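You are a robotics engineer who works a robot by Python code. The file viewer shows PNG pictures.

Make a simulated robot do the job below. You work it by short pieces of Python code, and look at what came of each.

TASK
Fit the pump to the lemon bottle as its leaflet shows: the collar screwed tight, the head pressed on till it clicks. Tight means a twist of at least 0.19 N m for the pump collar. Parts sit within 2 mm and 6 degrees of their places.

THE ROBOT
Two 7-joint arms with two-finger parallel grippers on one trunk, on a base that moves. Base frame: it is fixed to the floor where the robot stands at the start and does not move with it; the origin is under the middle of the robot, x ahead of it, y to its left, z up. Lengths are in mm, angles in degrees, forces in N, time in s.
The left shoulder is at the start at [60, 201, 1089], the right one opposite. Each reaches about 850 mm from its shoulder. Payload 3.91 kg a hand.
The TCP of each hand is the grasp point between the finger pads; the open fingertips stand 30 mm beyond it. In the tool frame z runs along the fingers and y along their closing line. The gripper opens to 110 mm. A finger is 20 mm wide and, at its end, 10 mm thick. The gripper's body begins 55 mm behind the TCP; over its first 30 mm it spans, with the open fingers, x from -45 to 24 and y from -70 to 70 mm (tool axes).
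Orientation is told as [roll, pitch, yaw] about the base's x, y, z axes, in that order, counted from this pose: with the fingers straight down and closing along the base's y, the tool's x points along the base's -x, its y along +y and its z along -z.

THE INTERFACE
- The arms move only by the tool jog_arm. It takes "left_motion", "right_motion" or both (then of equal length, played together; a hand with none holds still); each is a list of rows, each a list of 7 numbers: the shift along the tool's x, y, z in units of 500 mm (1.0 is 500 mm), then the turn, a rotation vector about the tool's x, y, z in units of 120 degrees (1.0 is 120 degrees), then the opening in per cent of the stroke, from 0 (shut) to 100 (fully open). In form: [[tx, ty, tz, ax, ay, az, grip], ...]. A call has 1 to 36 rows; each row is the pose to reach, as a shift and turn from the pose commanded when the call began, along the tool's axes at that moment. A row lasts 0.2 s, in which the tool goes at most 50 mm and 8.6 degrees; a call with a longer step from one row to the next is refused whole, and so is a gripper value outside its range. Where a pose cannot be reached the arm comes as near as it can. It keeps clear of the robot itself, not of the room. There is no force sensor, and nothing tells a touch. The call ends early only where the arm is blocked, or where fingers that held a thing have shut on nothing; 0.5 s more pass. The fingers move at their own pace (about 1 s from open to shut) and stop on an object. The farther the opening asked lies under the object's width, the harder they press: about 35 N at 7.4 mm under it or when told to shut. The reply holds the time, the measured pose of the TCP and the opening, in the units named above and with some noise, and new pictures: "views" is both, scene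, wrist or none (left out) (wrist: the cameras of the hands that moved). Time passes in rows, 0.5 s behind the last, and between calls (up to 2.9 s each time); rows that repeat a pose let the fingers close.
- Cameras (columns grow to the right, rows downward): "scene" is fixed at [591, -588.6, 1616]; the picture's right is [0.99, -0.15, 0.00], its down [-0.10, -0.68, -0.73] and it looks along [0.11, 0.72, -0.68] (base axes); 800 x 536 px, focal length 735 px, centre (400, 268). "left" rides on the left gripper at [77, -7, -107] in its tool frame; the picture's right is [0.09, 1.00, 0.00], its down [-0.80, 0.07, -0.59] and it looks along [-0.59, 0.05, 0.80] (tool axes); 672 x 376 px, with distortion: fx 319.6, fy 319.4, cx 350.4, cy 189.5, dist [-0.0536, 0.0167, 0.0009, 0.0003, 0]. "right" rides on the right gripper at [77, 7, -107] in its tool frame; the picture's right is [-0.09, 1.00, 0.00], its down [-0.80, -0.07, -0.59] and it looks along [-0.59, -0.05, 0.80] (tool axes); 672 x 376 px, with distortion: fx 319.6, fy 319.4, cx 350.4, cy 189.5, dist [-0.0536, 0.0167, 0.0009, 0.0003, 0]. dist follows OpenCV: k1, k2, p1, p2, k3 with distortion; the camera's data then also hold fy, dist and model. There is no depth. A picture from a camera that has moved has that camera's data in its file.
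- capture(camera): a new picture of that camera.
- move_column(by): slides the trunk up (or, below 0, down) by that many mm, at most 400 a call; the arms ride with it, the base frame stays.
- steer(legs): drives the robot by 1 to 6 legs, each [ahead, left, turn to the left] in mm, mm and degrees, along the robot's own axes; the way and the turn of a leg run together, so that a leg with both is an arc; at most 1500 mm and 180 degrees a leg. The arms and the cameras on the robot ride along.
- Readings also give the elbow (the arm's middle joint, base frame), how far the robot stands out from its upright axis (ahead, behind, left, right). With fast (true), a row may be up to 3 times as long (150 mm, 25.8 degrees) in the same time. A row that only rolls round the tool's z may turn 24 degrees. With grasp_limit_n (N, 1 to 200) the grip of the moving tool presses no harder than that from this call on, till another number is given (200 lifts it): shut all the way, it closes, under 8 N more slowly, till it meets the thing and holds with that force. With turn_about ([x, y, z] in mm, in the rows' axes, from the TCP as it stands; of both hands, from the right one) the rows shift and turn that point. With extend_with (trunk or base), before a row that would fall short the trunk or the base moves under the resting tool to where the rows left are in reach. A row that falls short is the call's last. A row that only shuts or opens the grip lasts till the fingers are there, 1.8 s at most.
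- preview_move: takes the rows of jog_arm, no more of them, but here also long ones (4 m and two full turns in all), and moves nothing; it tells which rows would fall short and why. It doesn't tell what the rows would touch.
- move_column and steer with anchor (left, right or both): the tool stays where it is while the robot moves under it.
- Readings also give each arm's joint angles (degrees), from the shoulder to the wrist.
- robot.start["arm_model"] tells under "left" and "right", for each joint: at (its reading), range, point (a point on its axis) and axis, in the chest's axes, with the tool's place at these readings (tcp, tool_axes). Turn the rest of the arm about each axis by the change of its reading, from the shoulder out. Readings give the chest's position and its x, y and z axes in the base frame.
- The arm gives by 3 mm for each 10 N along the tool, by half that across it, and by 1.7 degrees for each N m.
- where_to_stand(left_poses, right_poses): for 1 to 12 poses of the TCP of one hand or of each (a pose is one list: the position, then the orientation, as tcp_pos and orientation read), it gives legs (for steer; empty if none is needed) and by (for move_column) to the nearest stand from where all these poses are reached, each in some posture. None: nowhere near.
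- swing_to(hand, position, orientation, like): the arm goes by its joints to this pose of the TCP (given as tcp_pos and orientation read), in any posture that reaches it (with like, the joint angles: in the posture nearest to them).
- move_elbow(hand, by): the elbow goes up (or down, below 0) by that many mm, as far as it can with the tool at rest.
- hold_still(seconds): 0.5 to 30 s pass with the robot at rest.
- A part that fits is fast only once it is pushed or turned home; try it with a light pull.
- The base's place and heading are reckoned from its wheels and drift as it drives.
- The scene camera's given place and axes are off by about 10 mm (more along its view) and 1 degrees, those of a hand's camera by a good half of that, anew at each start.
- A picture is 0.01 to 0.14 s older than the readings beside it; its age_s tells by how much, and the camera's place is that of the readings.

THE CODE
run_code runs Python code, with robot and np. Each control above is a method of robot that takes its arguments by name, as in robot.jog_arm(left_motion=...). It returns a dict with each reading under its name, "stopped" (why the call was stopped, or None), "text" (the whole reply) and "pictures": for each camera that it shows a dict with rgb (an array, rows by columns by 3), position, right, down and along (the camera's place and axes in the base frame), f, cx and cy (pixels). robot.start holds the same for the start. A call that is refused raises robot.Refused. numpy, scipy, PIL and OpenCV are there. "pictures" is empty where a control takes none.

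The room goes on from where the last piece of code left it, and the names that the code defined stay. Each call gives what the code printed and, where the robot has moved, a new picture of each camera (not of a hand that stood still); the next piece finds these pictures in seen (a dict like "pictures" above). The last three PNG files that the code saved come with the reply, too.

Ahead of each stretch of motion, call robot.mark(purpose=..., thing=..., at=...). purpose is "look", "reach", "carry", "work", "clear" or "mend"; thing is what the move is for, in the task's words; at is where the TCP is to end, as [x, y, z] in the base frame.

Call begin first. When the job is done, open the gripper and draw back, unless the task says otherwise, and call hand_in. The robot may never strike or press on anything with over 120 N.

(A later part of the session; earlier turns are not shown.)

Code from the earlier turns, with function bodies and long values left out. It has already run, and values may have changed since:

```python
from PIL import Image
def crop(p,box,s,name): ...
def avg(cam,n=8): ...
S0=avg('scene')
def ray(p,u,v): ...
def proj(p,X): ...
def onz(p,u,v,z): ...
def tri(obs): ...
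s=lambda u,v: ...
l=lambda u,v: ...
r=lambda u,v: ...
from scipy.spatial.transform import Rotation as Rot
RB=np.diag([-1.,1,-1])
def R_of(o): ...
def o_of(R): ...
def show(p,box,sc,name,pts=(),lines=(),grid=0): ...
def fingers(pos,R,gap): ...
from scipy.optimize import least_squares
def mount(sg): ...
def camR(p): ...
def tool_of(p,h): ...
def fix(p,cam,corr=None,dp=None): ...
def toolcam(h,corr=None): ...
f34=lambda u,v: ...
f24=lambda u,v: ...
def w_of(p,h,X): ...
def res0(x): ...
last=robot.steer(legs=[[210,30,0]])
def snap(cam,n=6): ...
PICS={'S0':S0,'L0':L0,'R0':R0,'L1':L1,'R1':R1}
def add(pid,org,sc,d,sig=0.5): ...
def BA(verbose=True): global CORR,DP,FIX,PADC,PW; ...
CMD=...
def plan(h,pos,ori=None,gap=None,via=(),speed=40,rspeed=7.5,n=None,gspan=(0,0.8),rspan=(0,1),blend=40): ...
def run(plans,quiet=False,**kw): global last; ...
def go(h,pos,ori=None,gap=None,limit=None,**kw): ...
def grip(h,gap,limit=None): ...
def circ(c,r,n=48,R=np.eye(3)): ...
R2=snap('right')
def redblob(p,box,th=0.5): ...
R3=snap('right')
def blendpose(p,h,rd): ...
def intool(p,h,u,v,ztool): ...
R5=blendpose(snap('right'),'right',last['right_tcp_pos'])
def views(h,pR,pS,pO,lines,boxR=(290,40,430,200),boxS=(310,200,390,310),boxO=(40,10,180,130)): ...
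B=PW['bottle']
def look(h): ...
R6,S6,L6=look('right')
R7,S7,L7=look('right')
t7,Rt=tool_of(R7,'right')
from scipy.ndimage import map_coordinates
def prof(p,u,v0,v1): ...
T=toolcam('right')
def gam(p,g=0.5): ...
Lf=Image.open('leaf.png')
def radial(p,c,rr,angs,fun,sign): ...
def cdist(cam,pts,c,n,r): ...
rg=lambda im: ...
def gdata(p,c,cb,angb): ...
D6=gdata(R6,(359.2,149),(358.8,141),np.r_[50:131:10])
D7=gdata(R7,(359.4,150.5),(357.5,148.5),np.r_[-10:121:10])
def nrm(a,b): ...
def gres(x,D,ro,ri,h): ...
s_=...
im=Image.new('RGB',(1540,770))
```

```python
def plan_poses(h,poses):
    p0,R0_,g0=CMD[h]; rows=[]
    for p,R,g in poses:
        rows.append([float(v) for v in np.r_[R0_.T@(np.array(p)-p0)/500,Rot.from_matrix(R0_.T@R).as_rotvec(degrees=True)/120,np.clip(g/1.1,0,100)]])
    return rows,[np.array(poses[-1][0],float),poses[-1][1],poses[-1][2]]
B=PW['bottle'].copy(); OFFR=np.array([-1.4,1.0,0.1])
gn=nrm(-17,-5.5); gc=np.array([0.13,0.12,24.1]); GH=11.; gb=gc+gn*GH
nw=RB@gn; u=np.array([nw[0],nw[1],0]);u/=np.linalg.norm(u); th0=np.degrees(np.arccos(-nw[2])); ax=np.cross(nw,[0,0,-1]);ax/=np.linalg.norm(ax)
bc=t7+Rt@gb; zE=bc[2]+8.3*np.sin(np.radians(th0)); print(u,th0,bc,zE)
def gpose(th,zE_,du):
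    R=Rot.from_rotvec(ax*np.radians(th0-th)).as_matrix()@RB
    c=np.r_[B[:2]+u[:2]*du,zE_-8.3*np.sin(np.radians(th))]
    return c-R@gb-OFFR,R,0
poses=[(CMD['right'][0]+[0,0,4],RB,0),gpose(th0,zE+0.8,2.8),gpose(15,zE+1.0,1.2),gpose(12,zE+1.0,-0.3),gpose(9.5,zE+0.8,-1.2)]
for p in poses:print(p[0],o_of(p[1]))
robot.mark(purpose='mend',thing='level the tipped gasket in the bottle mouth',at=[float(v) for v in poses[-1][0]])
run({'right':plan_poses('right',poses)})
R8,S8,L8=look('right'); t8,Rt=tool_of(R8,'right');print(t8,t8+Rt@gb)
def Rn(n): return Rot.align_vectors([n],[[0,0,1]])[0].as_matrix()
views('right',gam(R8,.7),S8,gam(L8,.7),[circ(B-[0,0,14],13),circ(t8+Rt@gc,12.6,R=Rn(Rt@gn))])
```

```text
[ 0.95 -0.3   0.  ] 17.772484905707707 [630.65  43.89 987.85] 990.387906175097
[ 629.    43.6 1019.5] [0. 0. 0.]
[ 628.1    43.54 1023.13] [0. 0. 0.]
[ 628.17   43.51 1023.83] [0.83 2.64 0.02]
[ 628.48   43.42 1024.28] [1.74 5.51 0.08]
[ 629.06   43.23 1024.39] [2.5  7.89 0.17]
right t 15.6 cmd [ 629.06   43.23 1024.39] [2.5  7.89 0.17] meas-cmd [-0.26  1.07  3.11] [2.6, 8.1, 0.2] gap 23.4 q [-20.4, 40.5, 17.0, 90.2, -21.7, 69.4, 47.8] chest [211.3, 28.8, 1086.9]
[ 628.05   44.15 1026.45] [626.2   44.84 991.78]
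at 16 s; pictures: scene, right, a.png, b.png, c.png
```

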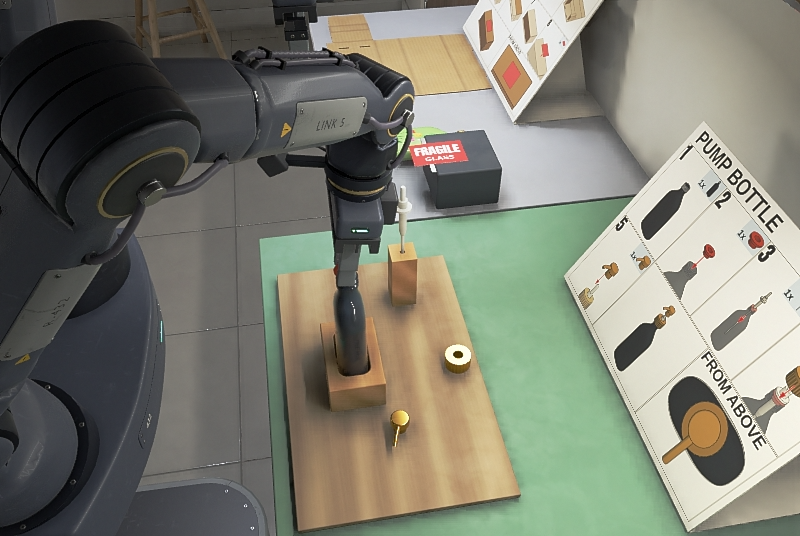

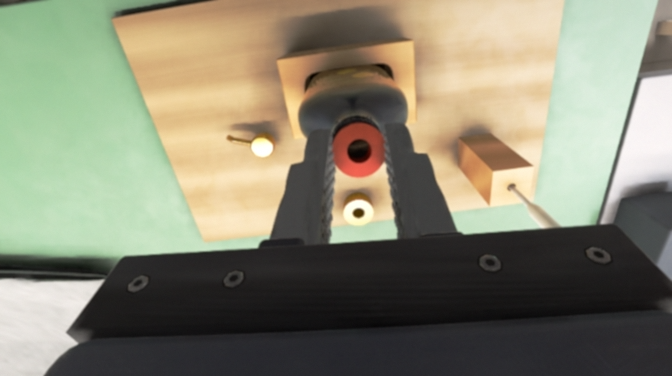

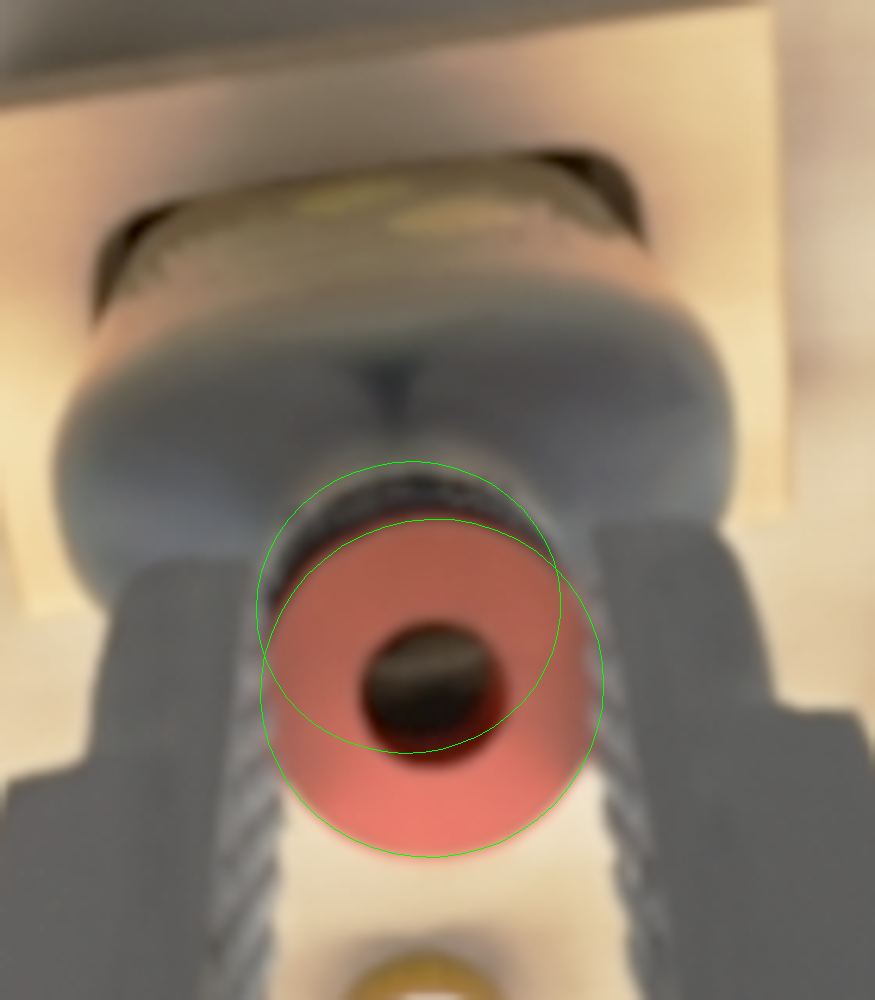

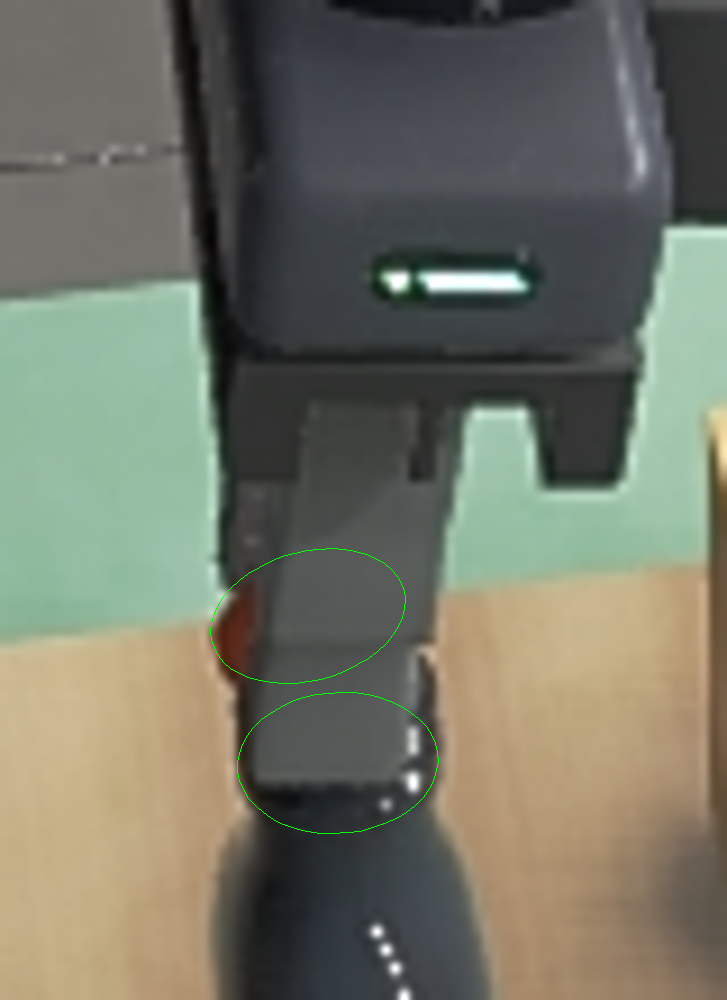

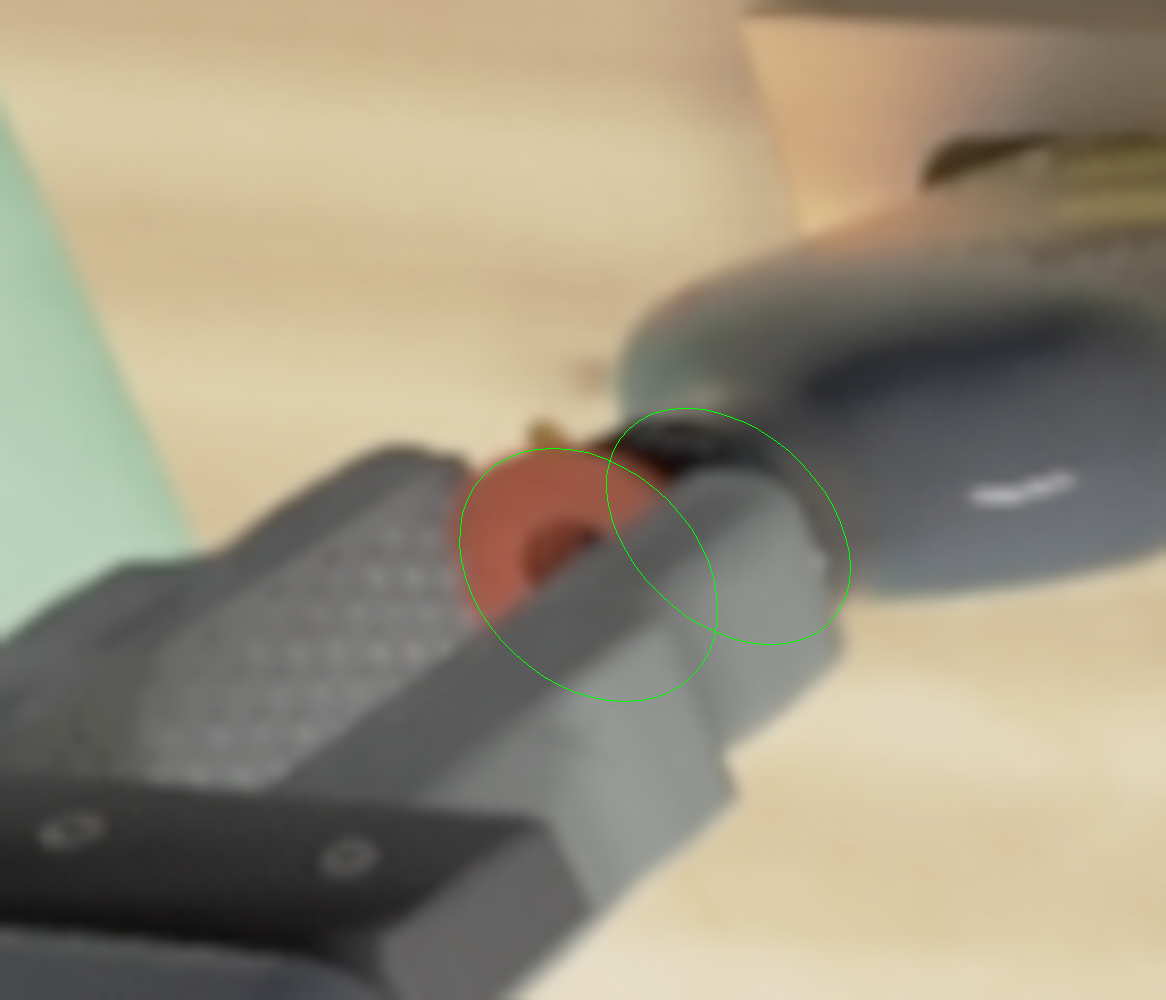

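```python
print(last['text'])
show(R8,(100,0,560,260),3.5,'a.png',pts=[proj(fix(R8,'right'),PW[k]) for k in ()])
show(R7,(180,0,560,220),4.2,'b.png')
show(R6,(180,0,560,220),4.2,'c.png')
```

```text
time: 15.6
left_tcp_pos: [596.7, 249.6, 1175.9]
left_orientation: [0.0, 0.0, 0.2]
left_finger_gap: 110.0
left_joint angles: [-14.1, 5.1, 0.5, 94.8, -19.5, 85.6, 17.1]
left_elbow: [295.7, 341.4, 1406.3]
right_tcp_pos: [628.8, 44.3, 1027.5]
right_orientation: [2.6, 8.1, 0.2]
right_finger_gap: 23.4
right_joint angles: [-20.4, 40.5, 17.0, 90.2, -21.7, 69.4, 47.8]
right_elbow: [475.9, -186.5, 1353.9]
right joints allow a turn about the tool's z of: [190.0, -250.0]
trunk travel left (down, up): [-533.0, 57.0]
robot x, y, heading: [205.9, 27.9, -0.0]
stands out: [505.0, 287.0, 380.0, 291.0]
chest position: [211.3, 28.8, 1086.9]
chest axes: [[1.0, 0.0028, -0.0016], [-0.0028, 1.0, -0.0006], [0.0016, 0.0006, 1.0]]
at 16 s; pictures: a.png, b.png, c.png
```

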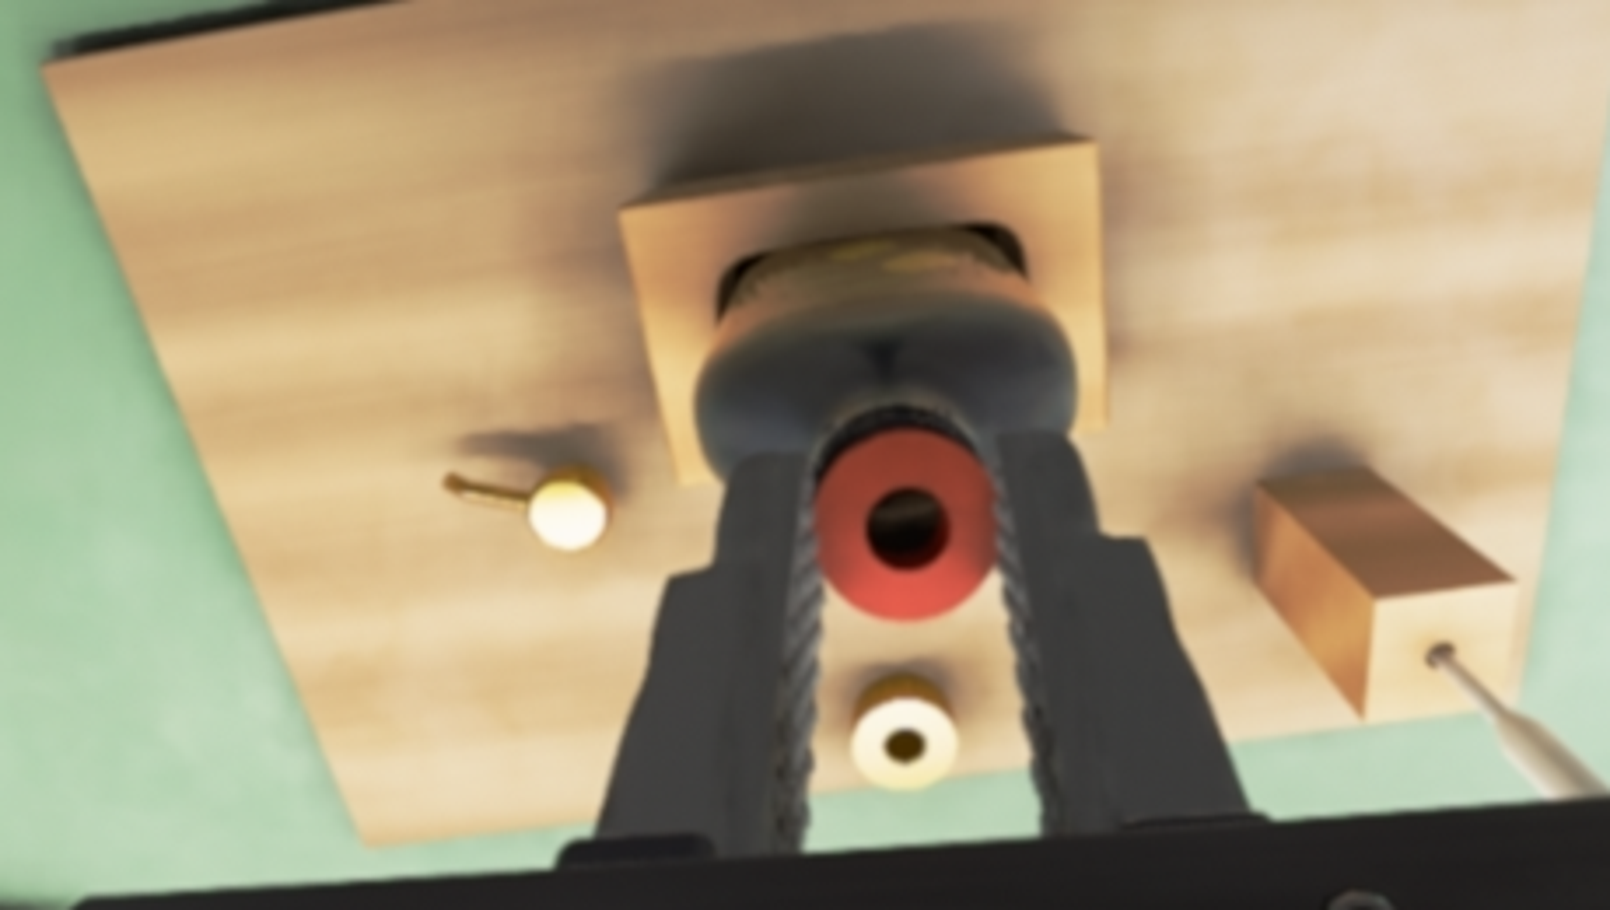

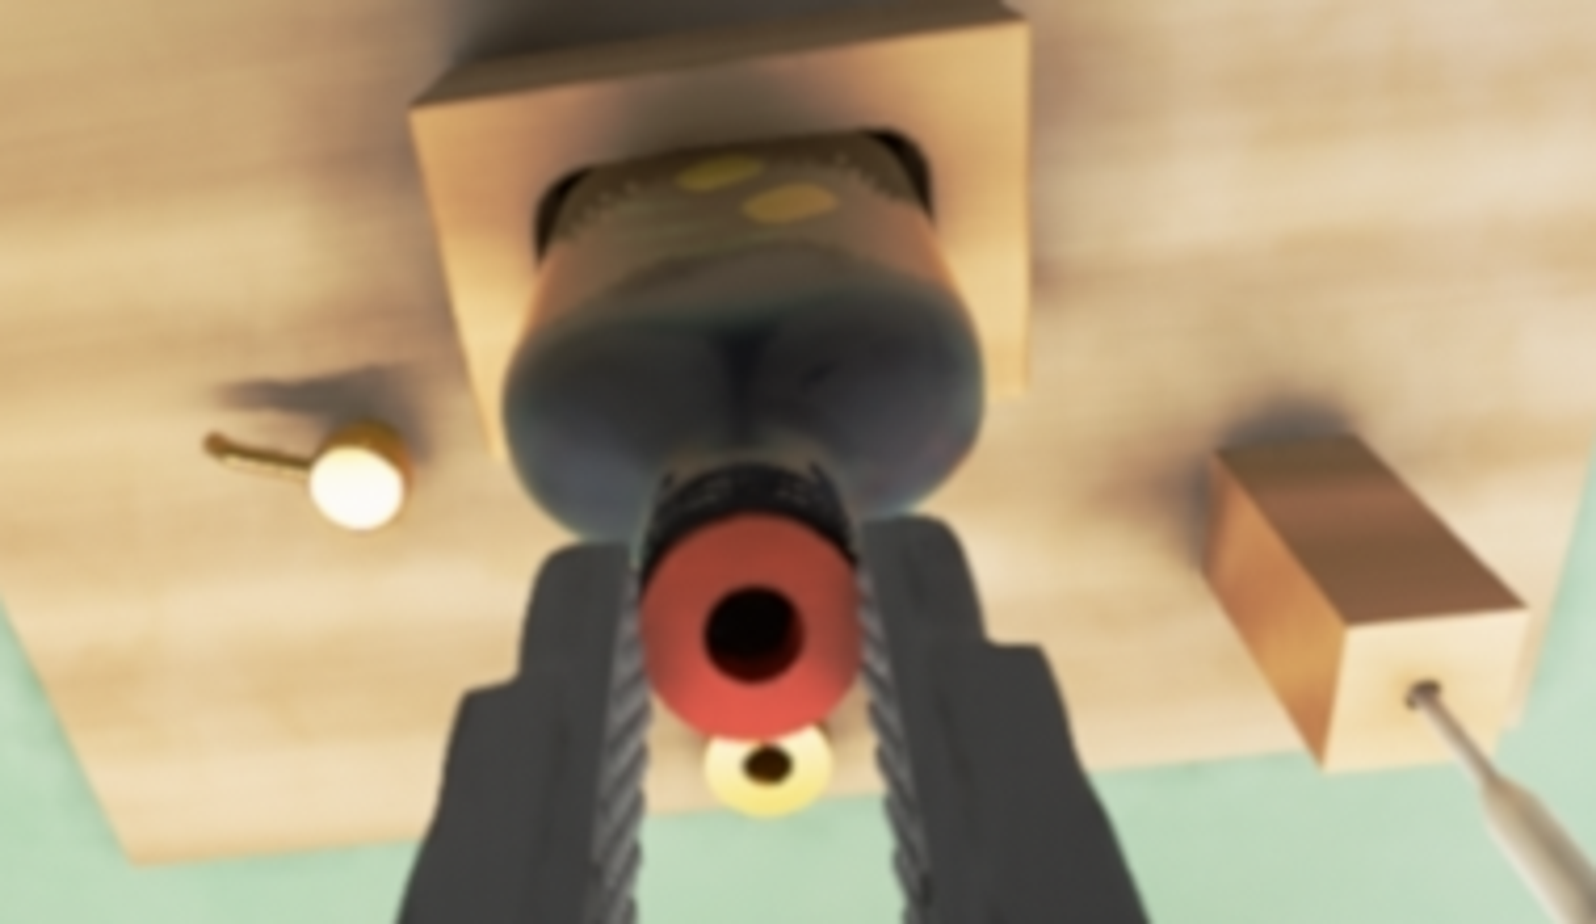

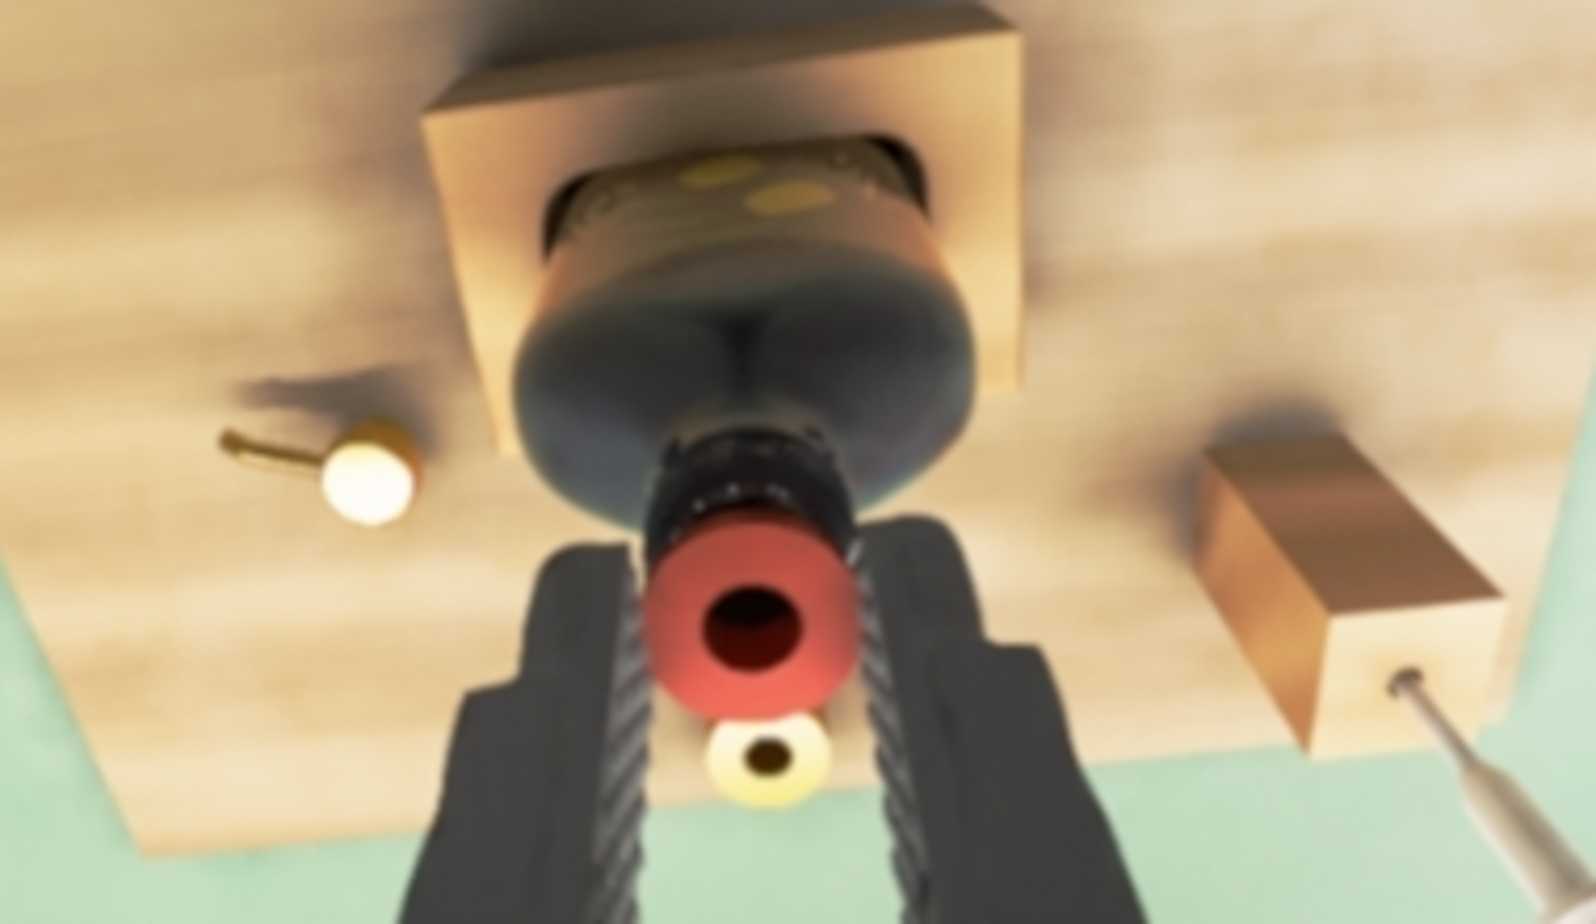

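```python
PICS.update(R6=R6,R7=R7,R8=R8)
add('R8',(100,0),3.5,{'b_nr':(42,66),'h_nr':(618,210),'h_nl':(1096,140),'h_fl':(1107,428),'h_fr':(679,486),'b_fr':(366,846),'st_nr':(1375,600),'st_nl':(1518,579),'st_fr':(1365,721),'stand':(1440,654),'head':(567,516),'collar':(905,745),'tip':(451,483)})
add('R7',(180,0),4.2,{'h_nr':(409,107),'h_nl':(1029,19),'h_fl':(1025,392),'b_fr':(132,866),'st_nr':(1347,627),'st_nl':(1528,605),'st_fr':(1324,774),'stand':(1423,694),'head':(356,488),'collar':(768,765),'tip':(212,444)})
add('R6',(180,0),4.2,{'h_nr':(420,115),'h_nl':(1022,30),'h_fl':(1019,390),'h_fr':(499,456),'b_fr':(144,857),'st_nr':(1331,616),'st_nl':(1507,596),'st_fr':(1310,760),'stand':(1405,682),'head':(366,483),'collar':(768,757),'tip':(227,440)})
BA()
def truetool(k):
    p=PICS[k]; return tool_of(fix(p,'z',{'z':np.zeros(6)},DP[k]),p['cam'])
for k in ('R5','R6','R7','R8'):
    t,R=truetool(k); print(k,t,o_of(R),t+R@(gb if k in('R7','R8') else [0,0,36.5])-PW['bottle'])
```

```text
[[ 4.42  8.49 30.13 -0.49  0.06 -0.35]
 [-0.68  0.66 11.31  0.41  0.34  0.18]
 [-3.41  2.06  5.26  0.09 -0.27  0.22]] [ 22.73 -63.34  25.33  46.15   1.09  -2.29   0.03  -0.5    0.58  -0.04]
[('boss', 'L1', array([-0.03,  2.18]))]
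{'L0': array([-0.27, -0.16, -0.01, -0.02,  0.02, -0.02]), 'R0': array([ 0.3 ,  0.11,  0.17,  0.02, -0.03,  0.01]), 'L1': array([-0.15,  0.04,  0.03,  0.01,  0.01,  0.04]), 'R1': array([-0.16,  0.38, -0.12,  0.03,  0.04,  0.03]), 'R2': array([-0.64, -0.21,  0.06, -0.01,  0.  , -0.02]), 'R3': array([-0.07, -0.06, -0.18,  0.01,  0.01, -0.02]), 'R5': array([-0.29,  0.27, -0.03, -0.01,  0.01, -0.01]), 'R6': array([ 0.84,  0.17,  1.59,  0.01, -0.07, -0.01]), 'R7': array([ 1.17, -0.1 ,  0.05,  0.01, -0.02, -0.02]), 'R8': array([ 0.  , -0.49, -1.01, -0.03,  0.  ,  0.02])}
b_nl [531.36 249.65 806.52] [0.96 0.95 1.23]
b_fl [789.44 259.55 806.55] [1.06 0.93 1.23]
b_fr [ 802.8  -159.55  806.55] [0.97 0.72 1.23]
b_nr [ 544.87 -167.55  806.52] [0.63 0.59 1.23]
gasket [ 587.22 -102.22  817.6 ] [0.72 0.71 1.46]
collar [768.5   41.28 827.09] [1.01 0.54 1.56]
head [677.11 -49.9  829.46] [0.64 0.42 1.11]
bottle [626.82  44.58 990.71] [0.53 0.39 0.96]
stand [712.87 177.07 897.34] [0.68 0.54 1.06]
h_nl [590.25 100.96 850.87] [0.56 0.42 1.03]
h_fl [660.65 102.71 850.89] [0.63 0.45 1.03]
h_fr [664.29 -11.84 850.9 ] [0.6  0.42 1.02]
st_nl [694.35 194.07 897.2 ] [0.67 0.56 1.06]
st_nr [695.75 158.61 897.23] [0.65 0.49 1.06]
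t_nl [503.32 348.6  797.35] [1.14 1.45 2.13]
h_nr [594.4  -14.22 850.9 ] [0.54 0.38 1.02]
st_fl [730.15 195.21 897.3 ] [0.81 0.75 1.07]
st_fr [731.06 160.04 897.3 ] [0.72 0.52 1.06]
flange [713.13 176.72 978.84] [0.75 0.58 1.13]
stem [ 712.72  176.85 1010.94] [0.73 0.62 1.08]
boss [712.51 176.94 989.8 ] [0.76 0.57 1.07]
gasket2 [ 667.4  -137.05  818.27] [0.78 0.49 1.34]
tip [665.69 -83.94 821.65] [0.67 0.41 1.16]
R5 [ 627.32   45.6  1057.76] [-0.06 -0.13  0.  ] [ 0.59  0.98 30.54]
R6 [ 627.12   44.04 1030.99] [ 0.06 -0.01  0.1 ] [ 0.31 -0.5   3.78]
R7 [ 628.55   44.73 1022.48] [-0.07 -0.39  0.06] [ 5.04 -0.78 -2.79]
R8 [ 628.04   43.61 1025.43] [2.6  8.12 0.16] [-0.63 -0.29  0.05]
at 16 s; pictures: none, as the robot has not moved
```

```python
B=PW['bottle'].copy(); OFFR=np.array([-1.0,0.5,1.3]); zr=B[2]
poses=[gpose(9.5,zr+0.5,-0.7),gpose(9,zr+0.0,-1.5),gpose(7,zr-1.5,-1.5),gpose(4.5,zr-3.3,-1.0)]
for p in poses:print(p[0],o_of(p[1]))
robot.mark(purpose='mend',thing='ease the gasket into the bottle mouth',at=[float(v) for v in poses[-1][0]])
run({'right':plan_poses('right',poses)}); print(last['chest axes'])
R9,S9,L9=look('right'); t9,Rt=tool_of(R9,'right');print(t9,t9+Rt@gb-B)
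views('right',gam(R9,.7),S9,gam(L9,.7),[circ(B-[0,0,14],13),circ(t9+Rt@gc,12.6,R=Rn(Rt@gn))])
```

```text
[ 628.86   43.67 1023.22] [2.5  7.89 0.17]
[ 628.38   43.82 1022.77] [2.65 8.36 0.19]
[ 629.53   43.46 1021.47] [ 3.27 10.27  0.29]
[ 631.45   42.86 1019.85] [ 4.05 12.65  0.45]
right t 16.7 cmd [ 631.45   42.86 1019.85] [ 4.05 12.65  0.45] meas-cmd [-2.15  0.14  4.45] [4.3, 12.5, 0.3] gap 23.4 q [-18.1, 42.2, 18.0, 87.7, -18.6, 72.2, 45.0] chest [211.1, 28.6, 1087.1]
[[1.0, 0.0028, -0.0014], [-0.0028, 1.0, -0.0004], [0.0014, 0.0004, 1.0]]
[ 629.18   43.49 1024.04] [-2.19  0.67 -1.06]
at 17 s; pictures: scene, right, a.png, b.png, c.png
```

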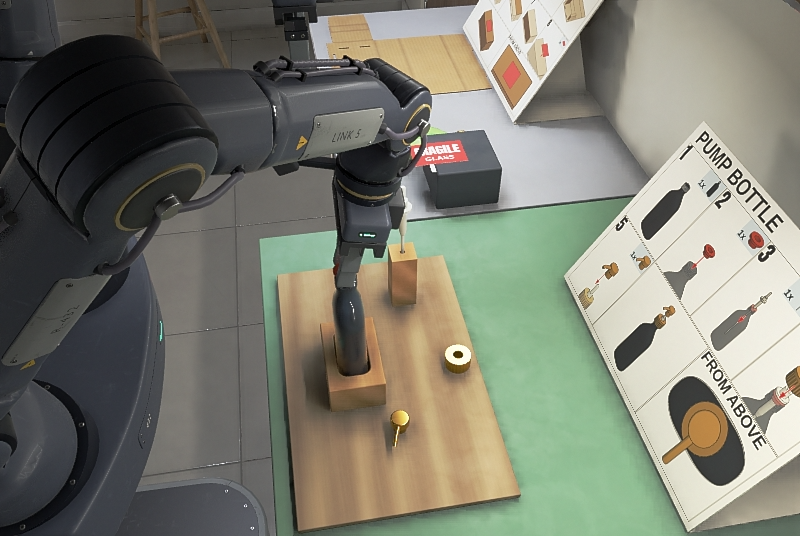

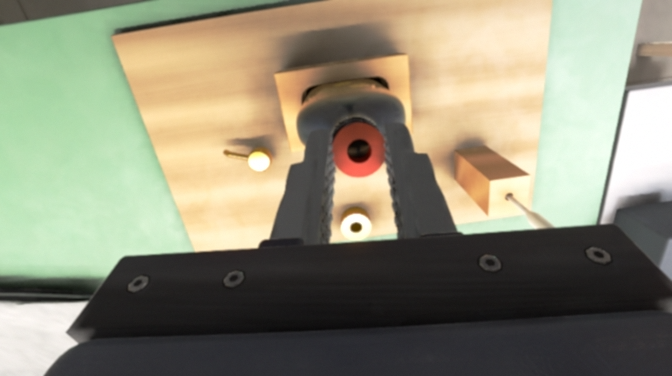

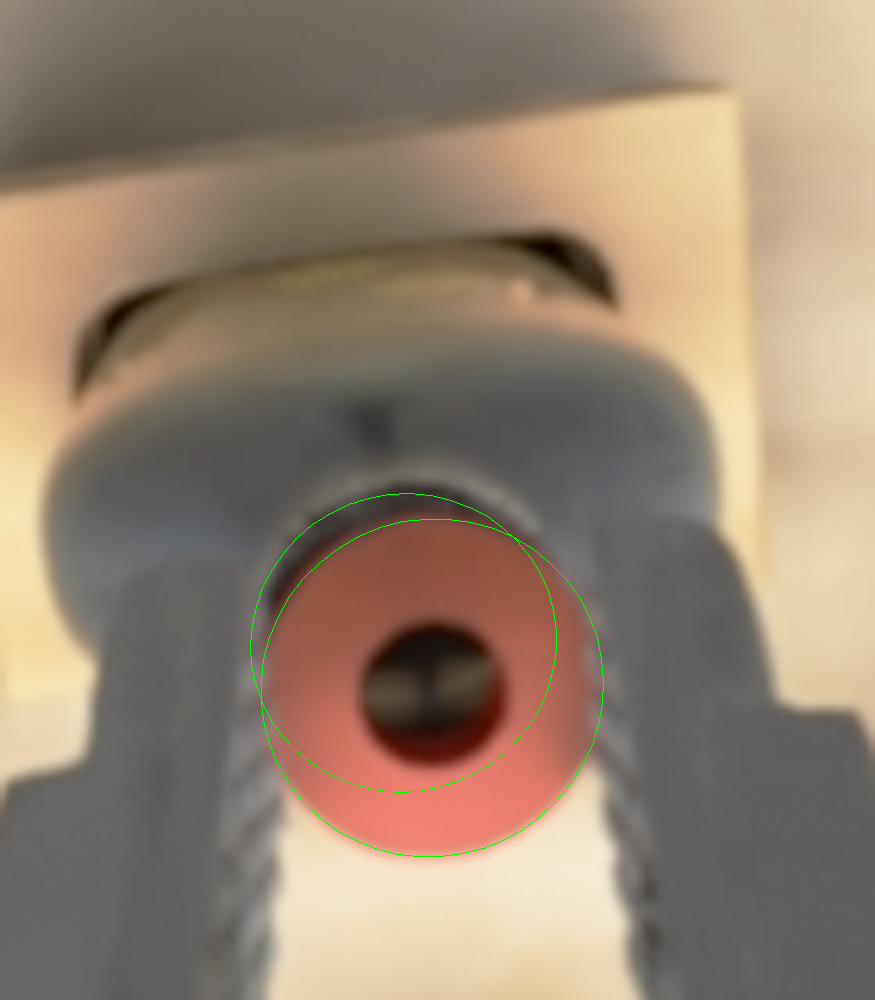

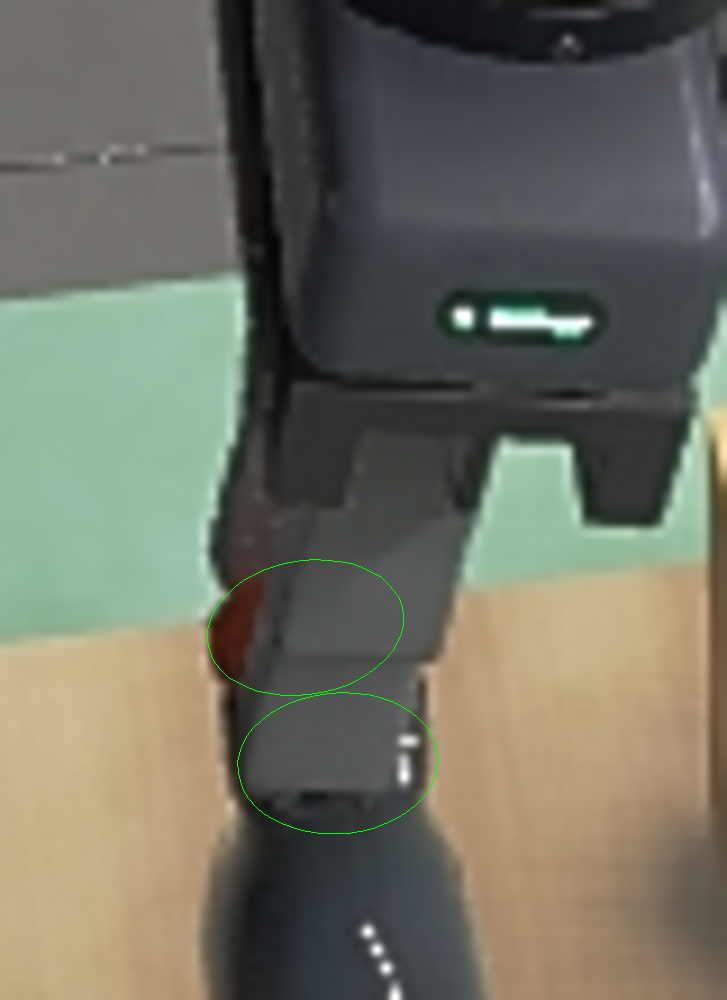

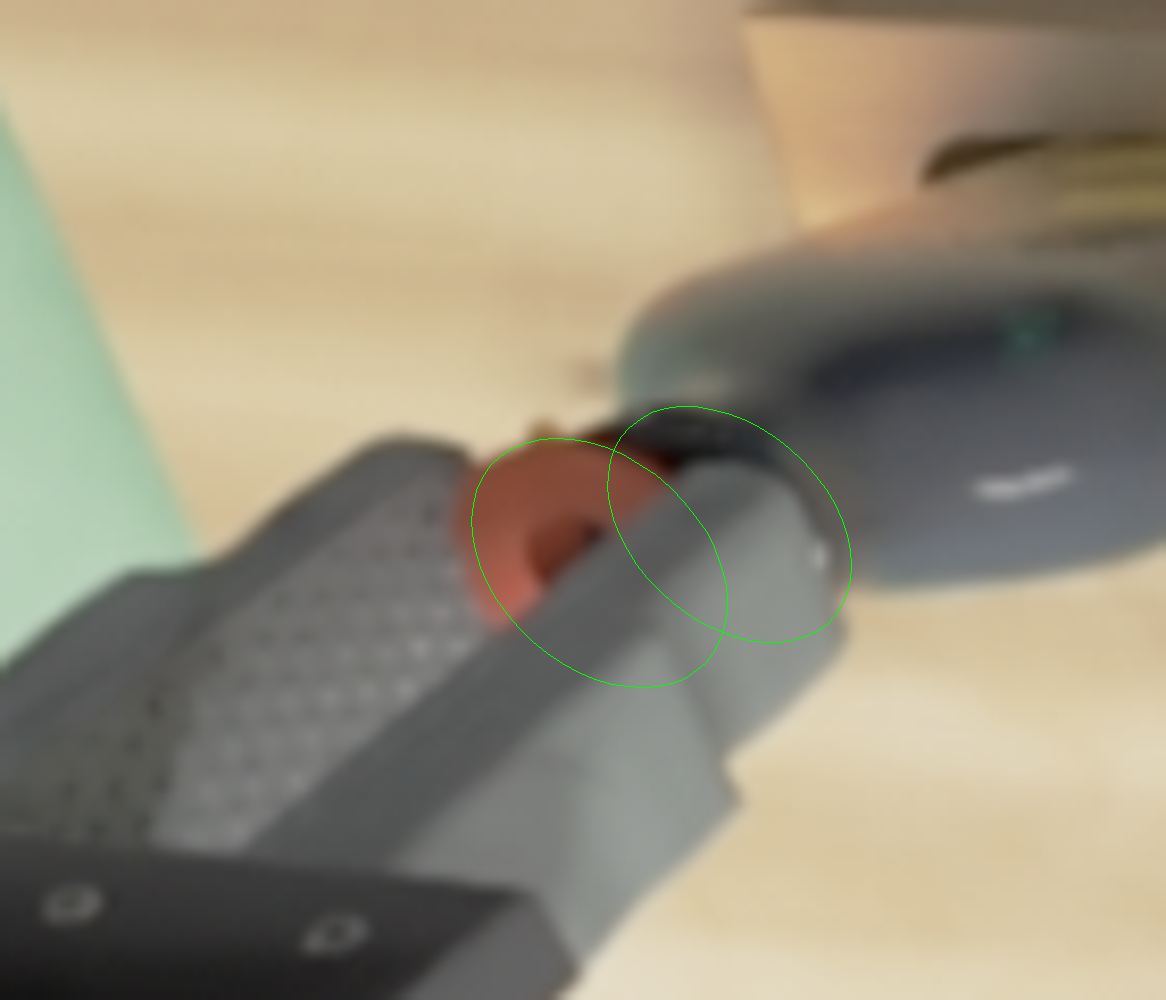

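```python
print(np.c_[prof(R3,356.3,98,120),prof(R2,319.3,203,225),prof(R5,355.3,88,110)].round(1))
G=PW['gasket2']
for k,vv in (('R2',None),('R3',None)):
    F=FIX[k]
    for h in (0,2,6,8,10,11,12): print(k,h,[round(float(proj(F,circ(G-[0,0,h],r))[:,1].min()),1) for r in (7,8,9,10,12.6)])
for h in (0,2,6,8,10,11,12): print('held',h,[round(float(proj(toolcam('right'),circ([-.08,0,25.5+h],r))[:,1].min()),1) for r in (7,8,9,10,12.6)])
pts=radial(R5,(355.4,112.6),(11,18),np.r_[160:381:10],lambda im:im.mean(2)**.5,1)
X=np.array([onz(FIX['R5'],*q,B[2]) for q in pts]); s_=least_squares(lambda x:np.linalg.norm(X[:,:2]-x[:2],axis=1)-x[2],[*B[:2],8.5],loss='soft_l1',f_scale=.1);print(s_.x,np.std(s_.fun))
def chroma(p):
    q=dict(p); im=p['rgb'].astype(float)+3; c=np.clip((im[...,0]/im[...,1]-1)*110,0,255).astype(np.uint8); q['rgb']=np.dstack([c]*3); return q
im=Image.new('RGB',(1600,1100))
im.paste(show(chroma(R3),(322,95,392,165),7.5,None),(0,0));im.paste(show(chroma(R2),(296,195,346,245),10.5,None),(530,0));im.paste(show(chroma(R5),(324,110,394,180),7.5,None),(1060,0))
im.paste(show(chroma(S0),(315,453,350,488),15,None),(0,550));im.paste(show(gam(R5),(325,82,385,142),8.7,None,pts=pts),(530,550));im.paste(show(gam(S0),(330,262,365,297),15,None),(1060,550))
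im.save('a.png')
show(R9,(100,0,560,260),3.5,'b.png')
```

```text
[[ 98.5 101.   87.   72.8 203.5 113.4  93.4  76.2  88.5  25.2  23.2  23.2]
 [ 99.5  92.8  80.   66.  204.5 104.   88.   72.8  89.5  27.   26.   27. ]
 [100.5  79.8  68.   54.8 205.5  97.6  83.6  69.6  90.5  37.2  37.   40. ]
 [101.5  71.6  59.8  45.8 206.5  90.6  77.6  63.8  91.5  51.   52.   56. ]
 [102.5  63.8  52.   39.6 207.5  83.   71.   57.8  92.5  58.2  60.   65.2]
 [103.5  58.8  46.8  34.8 208.5  76.   64.2  51.2  93.5  65.   66.2  71.2]
 [104.5  54.6  41.8  30.8 209.5  71.   60.   47.   94.5  83.2  84.2  88.2]
 [105.5  51.8  38.   27.  210.5  68.   55.   43.   95.5 104.4 104.4 107.4]
 [106.5  49.8  34.8  24.  211.5  65.8  49.   38.   96.5  99.6  98.8 101.6]
 [107.5  48.6  32.6  21.8 212.5  60.8  37.8  27.   97.5  70.6  68.8  70.6]
 [108.5  45.8  29.6  19.6 213.5  57.   23.2  12.4  98.5  36.4  34.4  34.4]
 [109.5  43.8  26.8  17.8 214.5  68.   22.   10.   99.5  18.2  16.2  15.2]
 [110.5  41.8  25.8  16.8 215.5  89.   31.2  17.  100.5  16.8  14.8  13. ]
 [111.5  42.   23.   14.  216.5 110.2  38.2  22.2 101.5  16.   14.   13. ]
 [112.5  47.   22.   13.  217.5 152.8  63.8  45.  102.5  15.   12.   11. ]
 [113.5  64.2  27.   17.  218.5 202.   95.   74.8 103.5  13.2  11.   10. ]
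 [114.5  89.2  35.2  24.  219.5 232.8 112.8  90.8 104.5  13.   10.    9.8]
 [115.5 128.   53.   40.  220.5 242.8 115.8  92.8 105.5  13.6  10.8  10. ]
 [116.5 170.   74.2  60.  221.5 244.  114.2  92.  106.5  14.8  11.8  11.6]
 [117.5 195.   83.2  68.  222.5 242.2 114.2  92.  107.5  17.8  15.   14. ]
 [118.5 204.   84.   69.  223.5 237.  113.2  92.  108.5  21.8  19.8  18.8]
 [119.5 207.8  84.8  69.  224.5 211.2 100.   81.2 109.5  25.6  22.8  21.8]]
R2 0 [222.8, 221.7, 220.6, 219.6, 216.8]
R2 2 [220.9, 219.8, 218.7, 217.7, 214.9]
R2 6 [217.1, 216.1, 215.0, 213.9, 211.2]
R2 8 [215.3, 214.2, 213.2, 212.1, 209.3]
R2 10 [213.5, 212.4, 211.4, 210.3, 207.5]
R2 11 [212.6, 211.5, 210.5, 209.4, 206.7]
R2 12 [211.7, 210.6, 209.6, 208.5, 205.8]
R3 0 [126.1, 124.2, 122.3, 120.3, 115.2]
R3 2 [124.3, 122.4, 120.5, 118.6, 113.6]
R3 6 [120.9, 119.1, 117.2, 115.3, 110.3]
R3 8 [119.3, 117.4, 115.6, 113.7, 108.8]
R3 10 [117.7, 115.8, 114.0, 112.1, 107.2]
R3 11 [116.9, 115.0, 113.2, 111.4, 106.5]
R3 12 [116.1, 114.3, 112.4, 110.6, 105.7]
held 0 [136.0, 134.0, 132.0, 129.9, 124.5]
held 2 [134.0, 132.0, 130.0, 128.0, 122.6]
held 6 [130.1, 128.2, 126.2, 124.2, 118.9]
held 8 [128.3, 126.3, 124.3, 122.3, 117.1]
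held 10 [126.4, 124.5, 122.5, 120.5, 115.4]
held 11 [125.5, 123.6, 121.6, 119.7, 114.5]
held 12 [124.6, 122.7, 120.7, 118.8, 113.6]
[627.1   44.32   8.7 ] 0.36126209345010424
at 17 s; pictures: a.png, b.png
```

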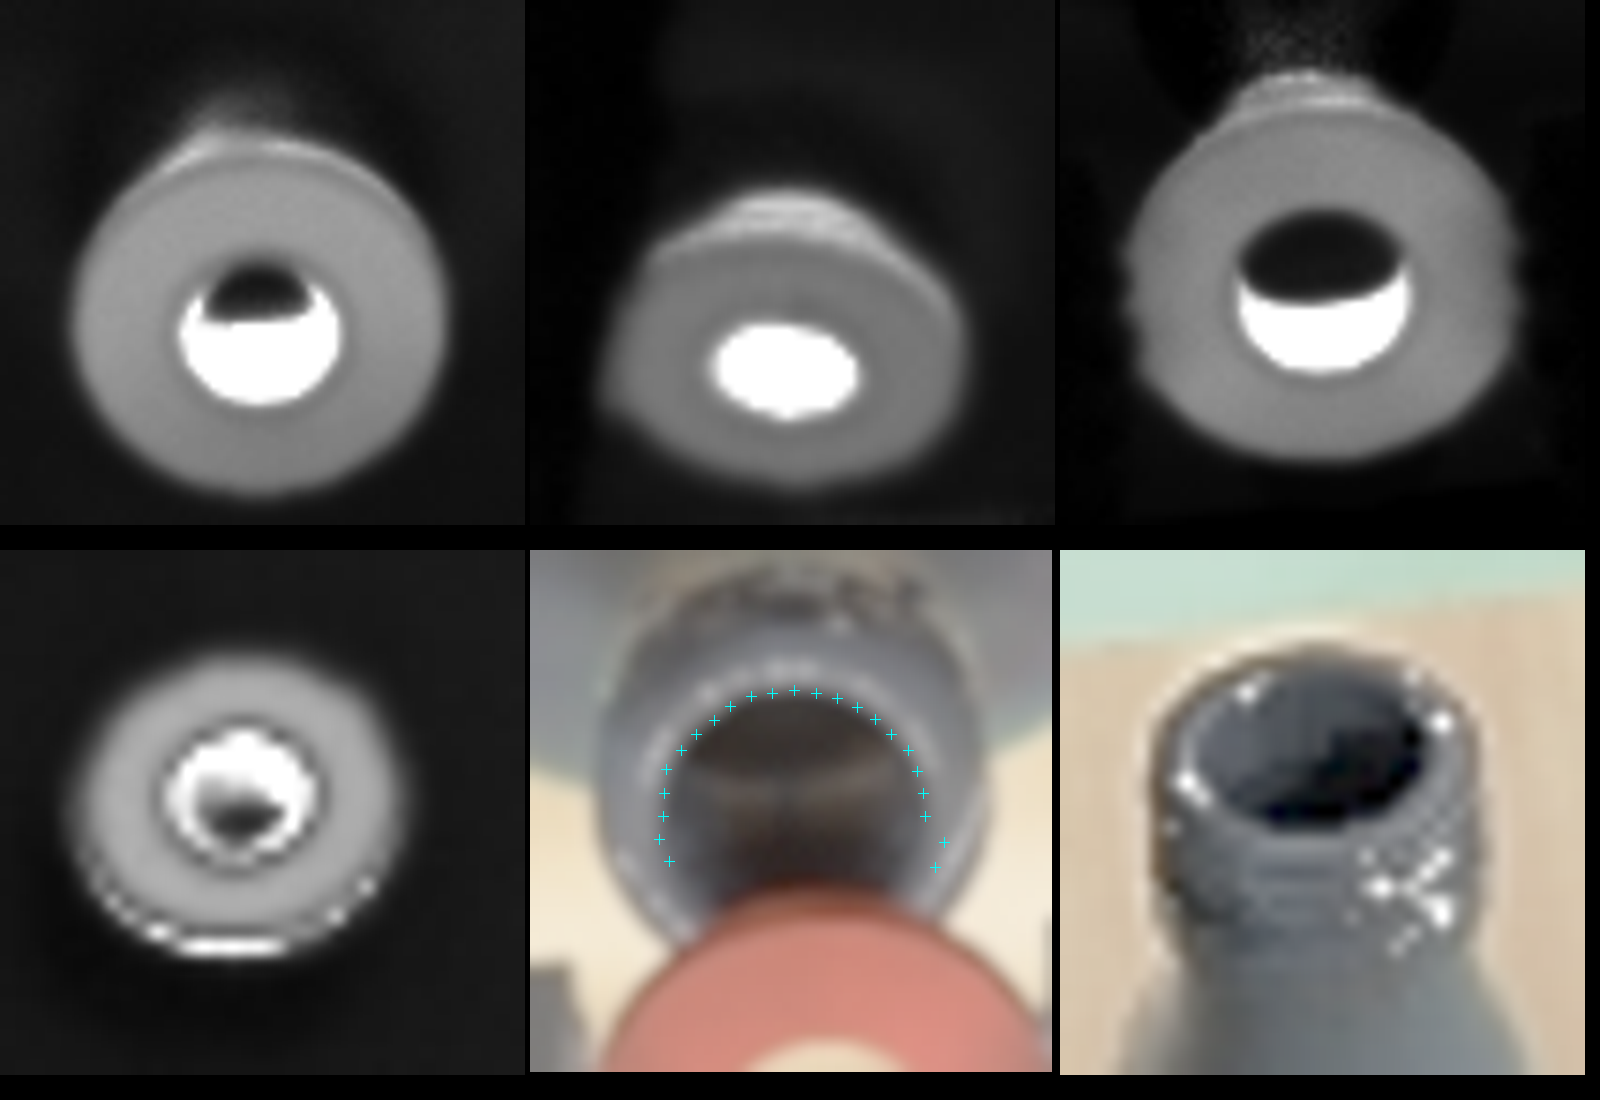

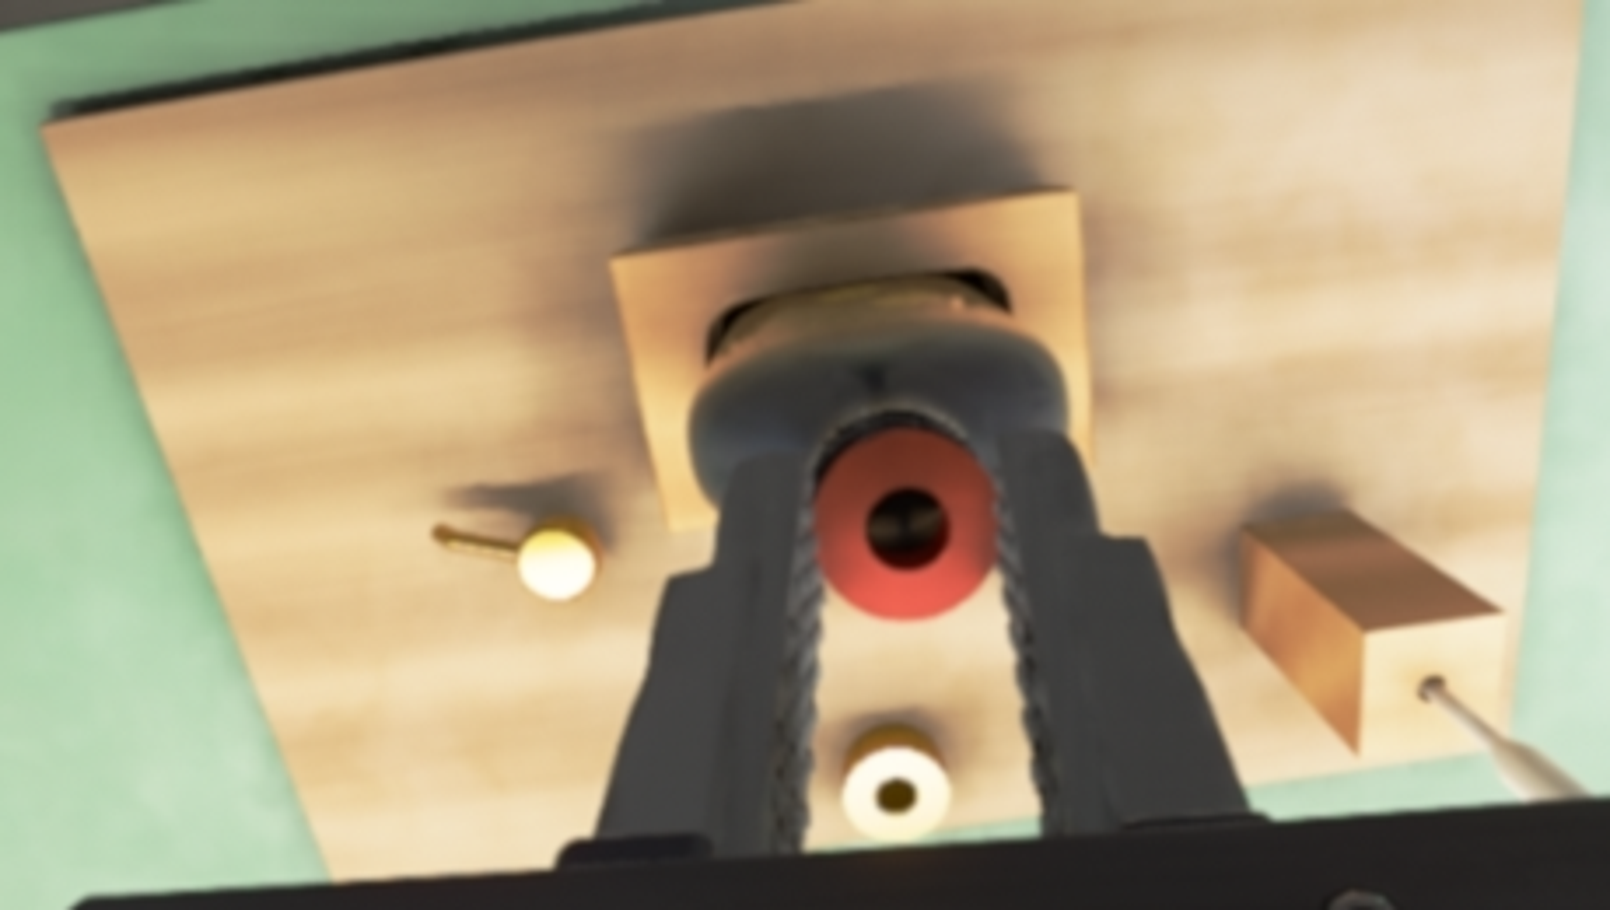

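```python
PICS.update(R9=R9)
add('R9',(100,0),3.5,{'b_nr':(41,127),'h_nr':(609,262),'h_nl':(1077,190),'h_fr':(669,531),'st_nr':(1367,633),'st_nl':(1505,610),'st_fr':(1360,759),'stand':(1432,688),'head':(556,566),'collar':(896,796),'tip':(440,534)})
add('R5',(0,0),1,{'bottle':proj(FIX['R5'],np.array([627.05,44.32,B[2]]))},0.3)
BA(False); B=PW['bottle'].copy();print(B)
GH=9.7; gb=gc+gn*GH
for k in ('R6','R7','R8','R9'):
    t,R=truetool(k); n=R@(gn if k!='R6' else [0,0,1]); c=t+R@(gb if k!='R6' else [0,0,35.2])-B; sn=np.hypot(n[0],n[1])
    tips=np.array([t+R@[x,y,30]-B for y in(-11.7,11.7) for x in np.linspace(-10,10,21)]); m=np.hypot(tips[:,0]-c[0],tips[:,1]-c[1])<12.8
    print(k,t,'centre',c,'low/high',round(c[2]-7.9*sn,2),round(c[2]+7.9*sn,2),'tip',tips[m][np.argmin(tips[m][:,2])])
im=Image.new('RGB',(1600,1000))
for i,k in enumerate(('R5','R6','R7','R8','R9')):
    p=PICS[k]; c=proj(FIX[k],B-[0,0,14])
    box=(322,int(c[1])-34,392,int(c[1])+31)
    im.paste(show(gam(p),box,7.5,None,lines=[proj(FIX[k],circ(B-[0,0,14],12.8))]),(530*(i%3),500*(i//3)))
im.save('a.png')
```

```text
[626.7   44.51 991.15]
R6 [ 627.03   44.13 1030.89] centre [ 0.33 -0.33  4.54] low/high 4.54 4.55 tip [ -4.65 -12.05   9.73]
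R7 [ 628.43   44.8  1022.41] centre [ 4.64 -0.51 -2.06] low/high -4.52 0.4 tip [ 1.92 11.96  1.25]
R8 [ 627.88   43.72 1025.34] centre [-0.87 -0.04  0.81] low/high -0.46 2.07 tip [  4.81 -11.1    2.86]
R9 [ 630.2    42.68 1024.34] centre [-1.11 -0.09  0.1 ] low/high -0.52 0.73 tip [  4.7  -11.19   1.39]
at 17 s; pictures: a.png
```

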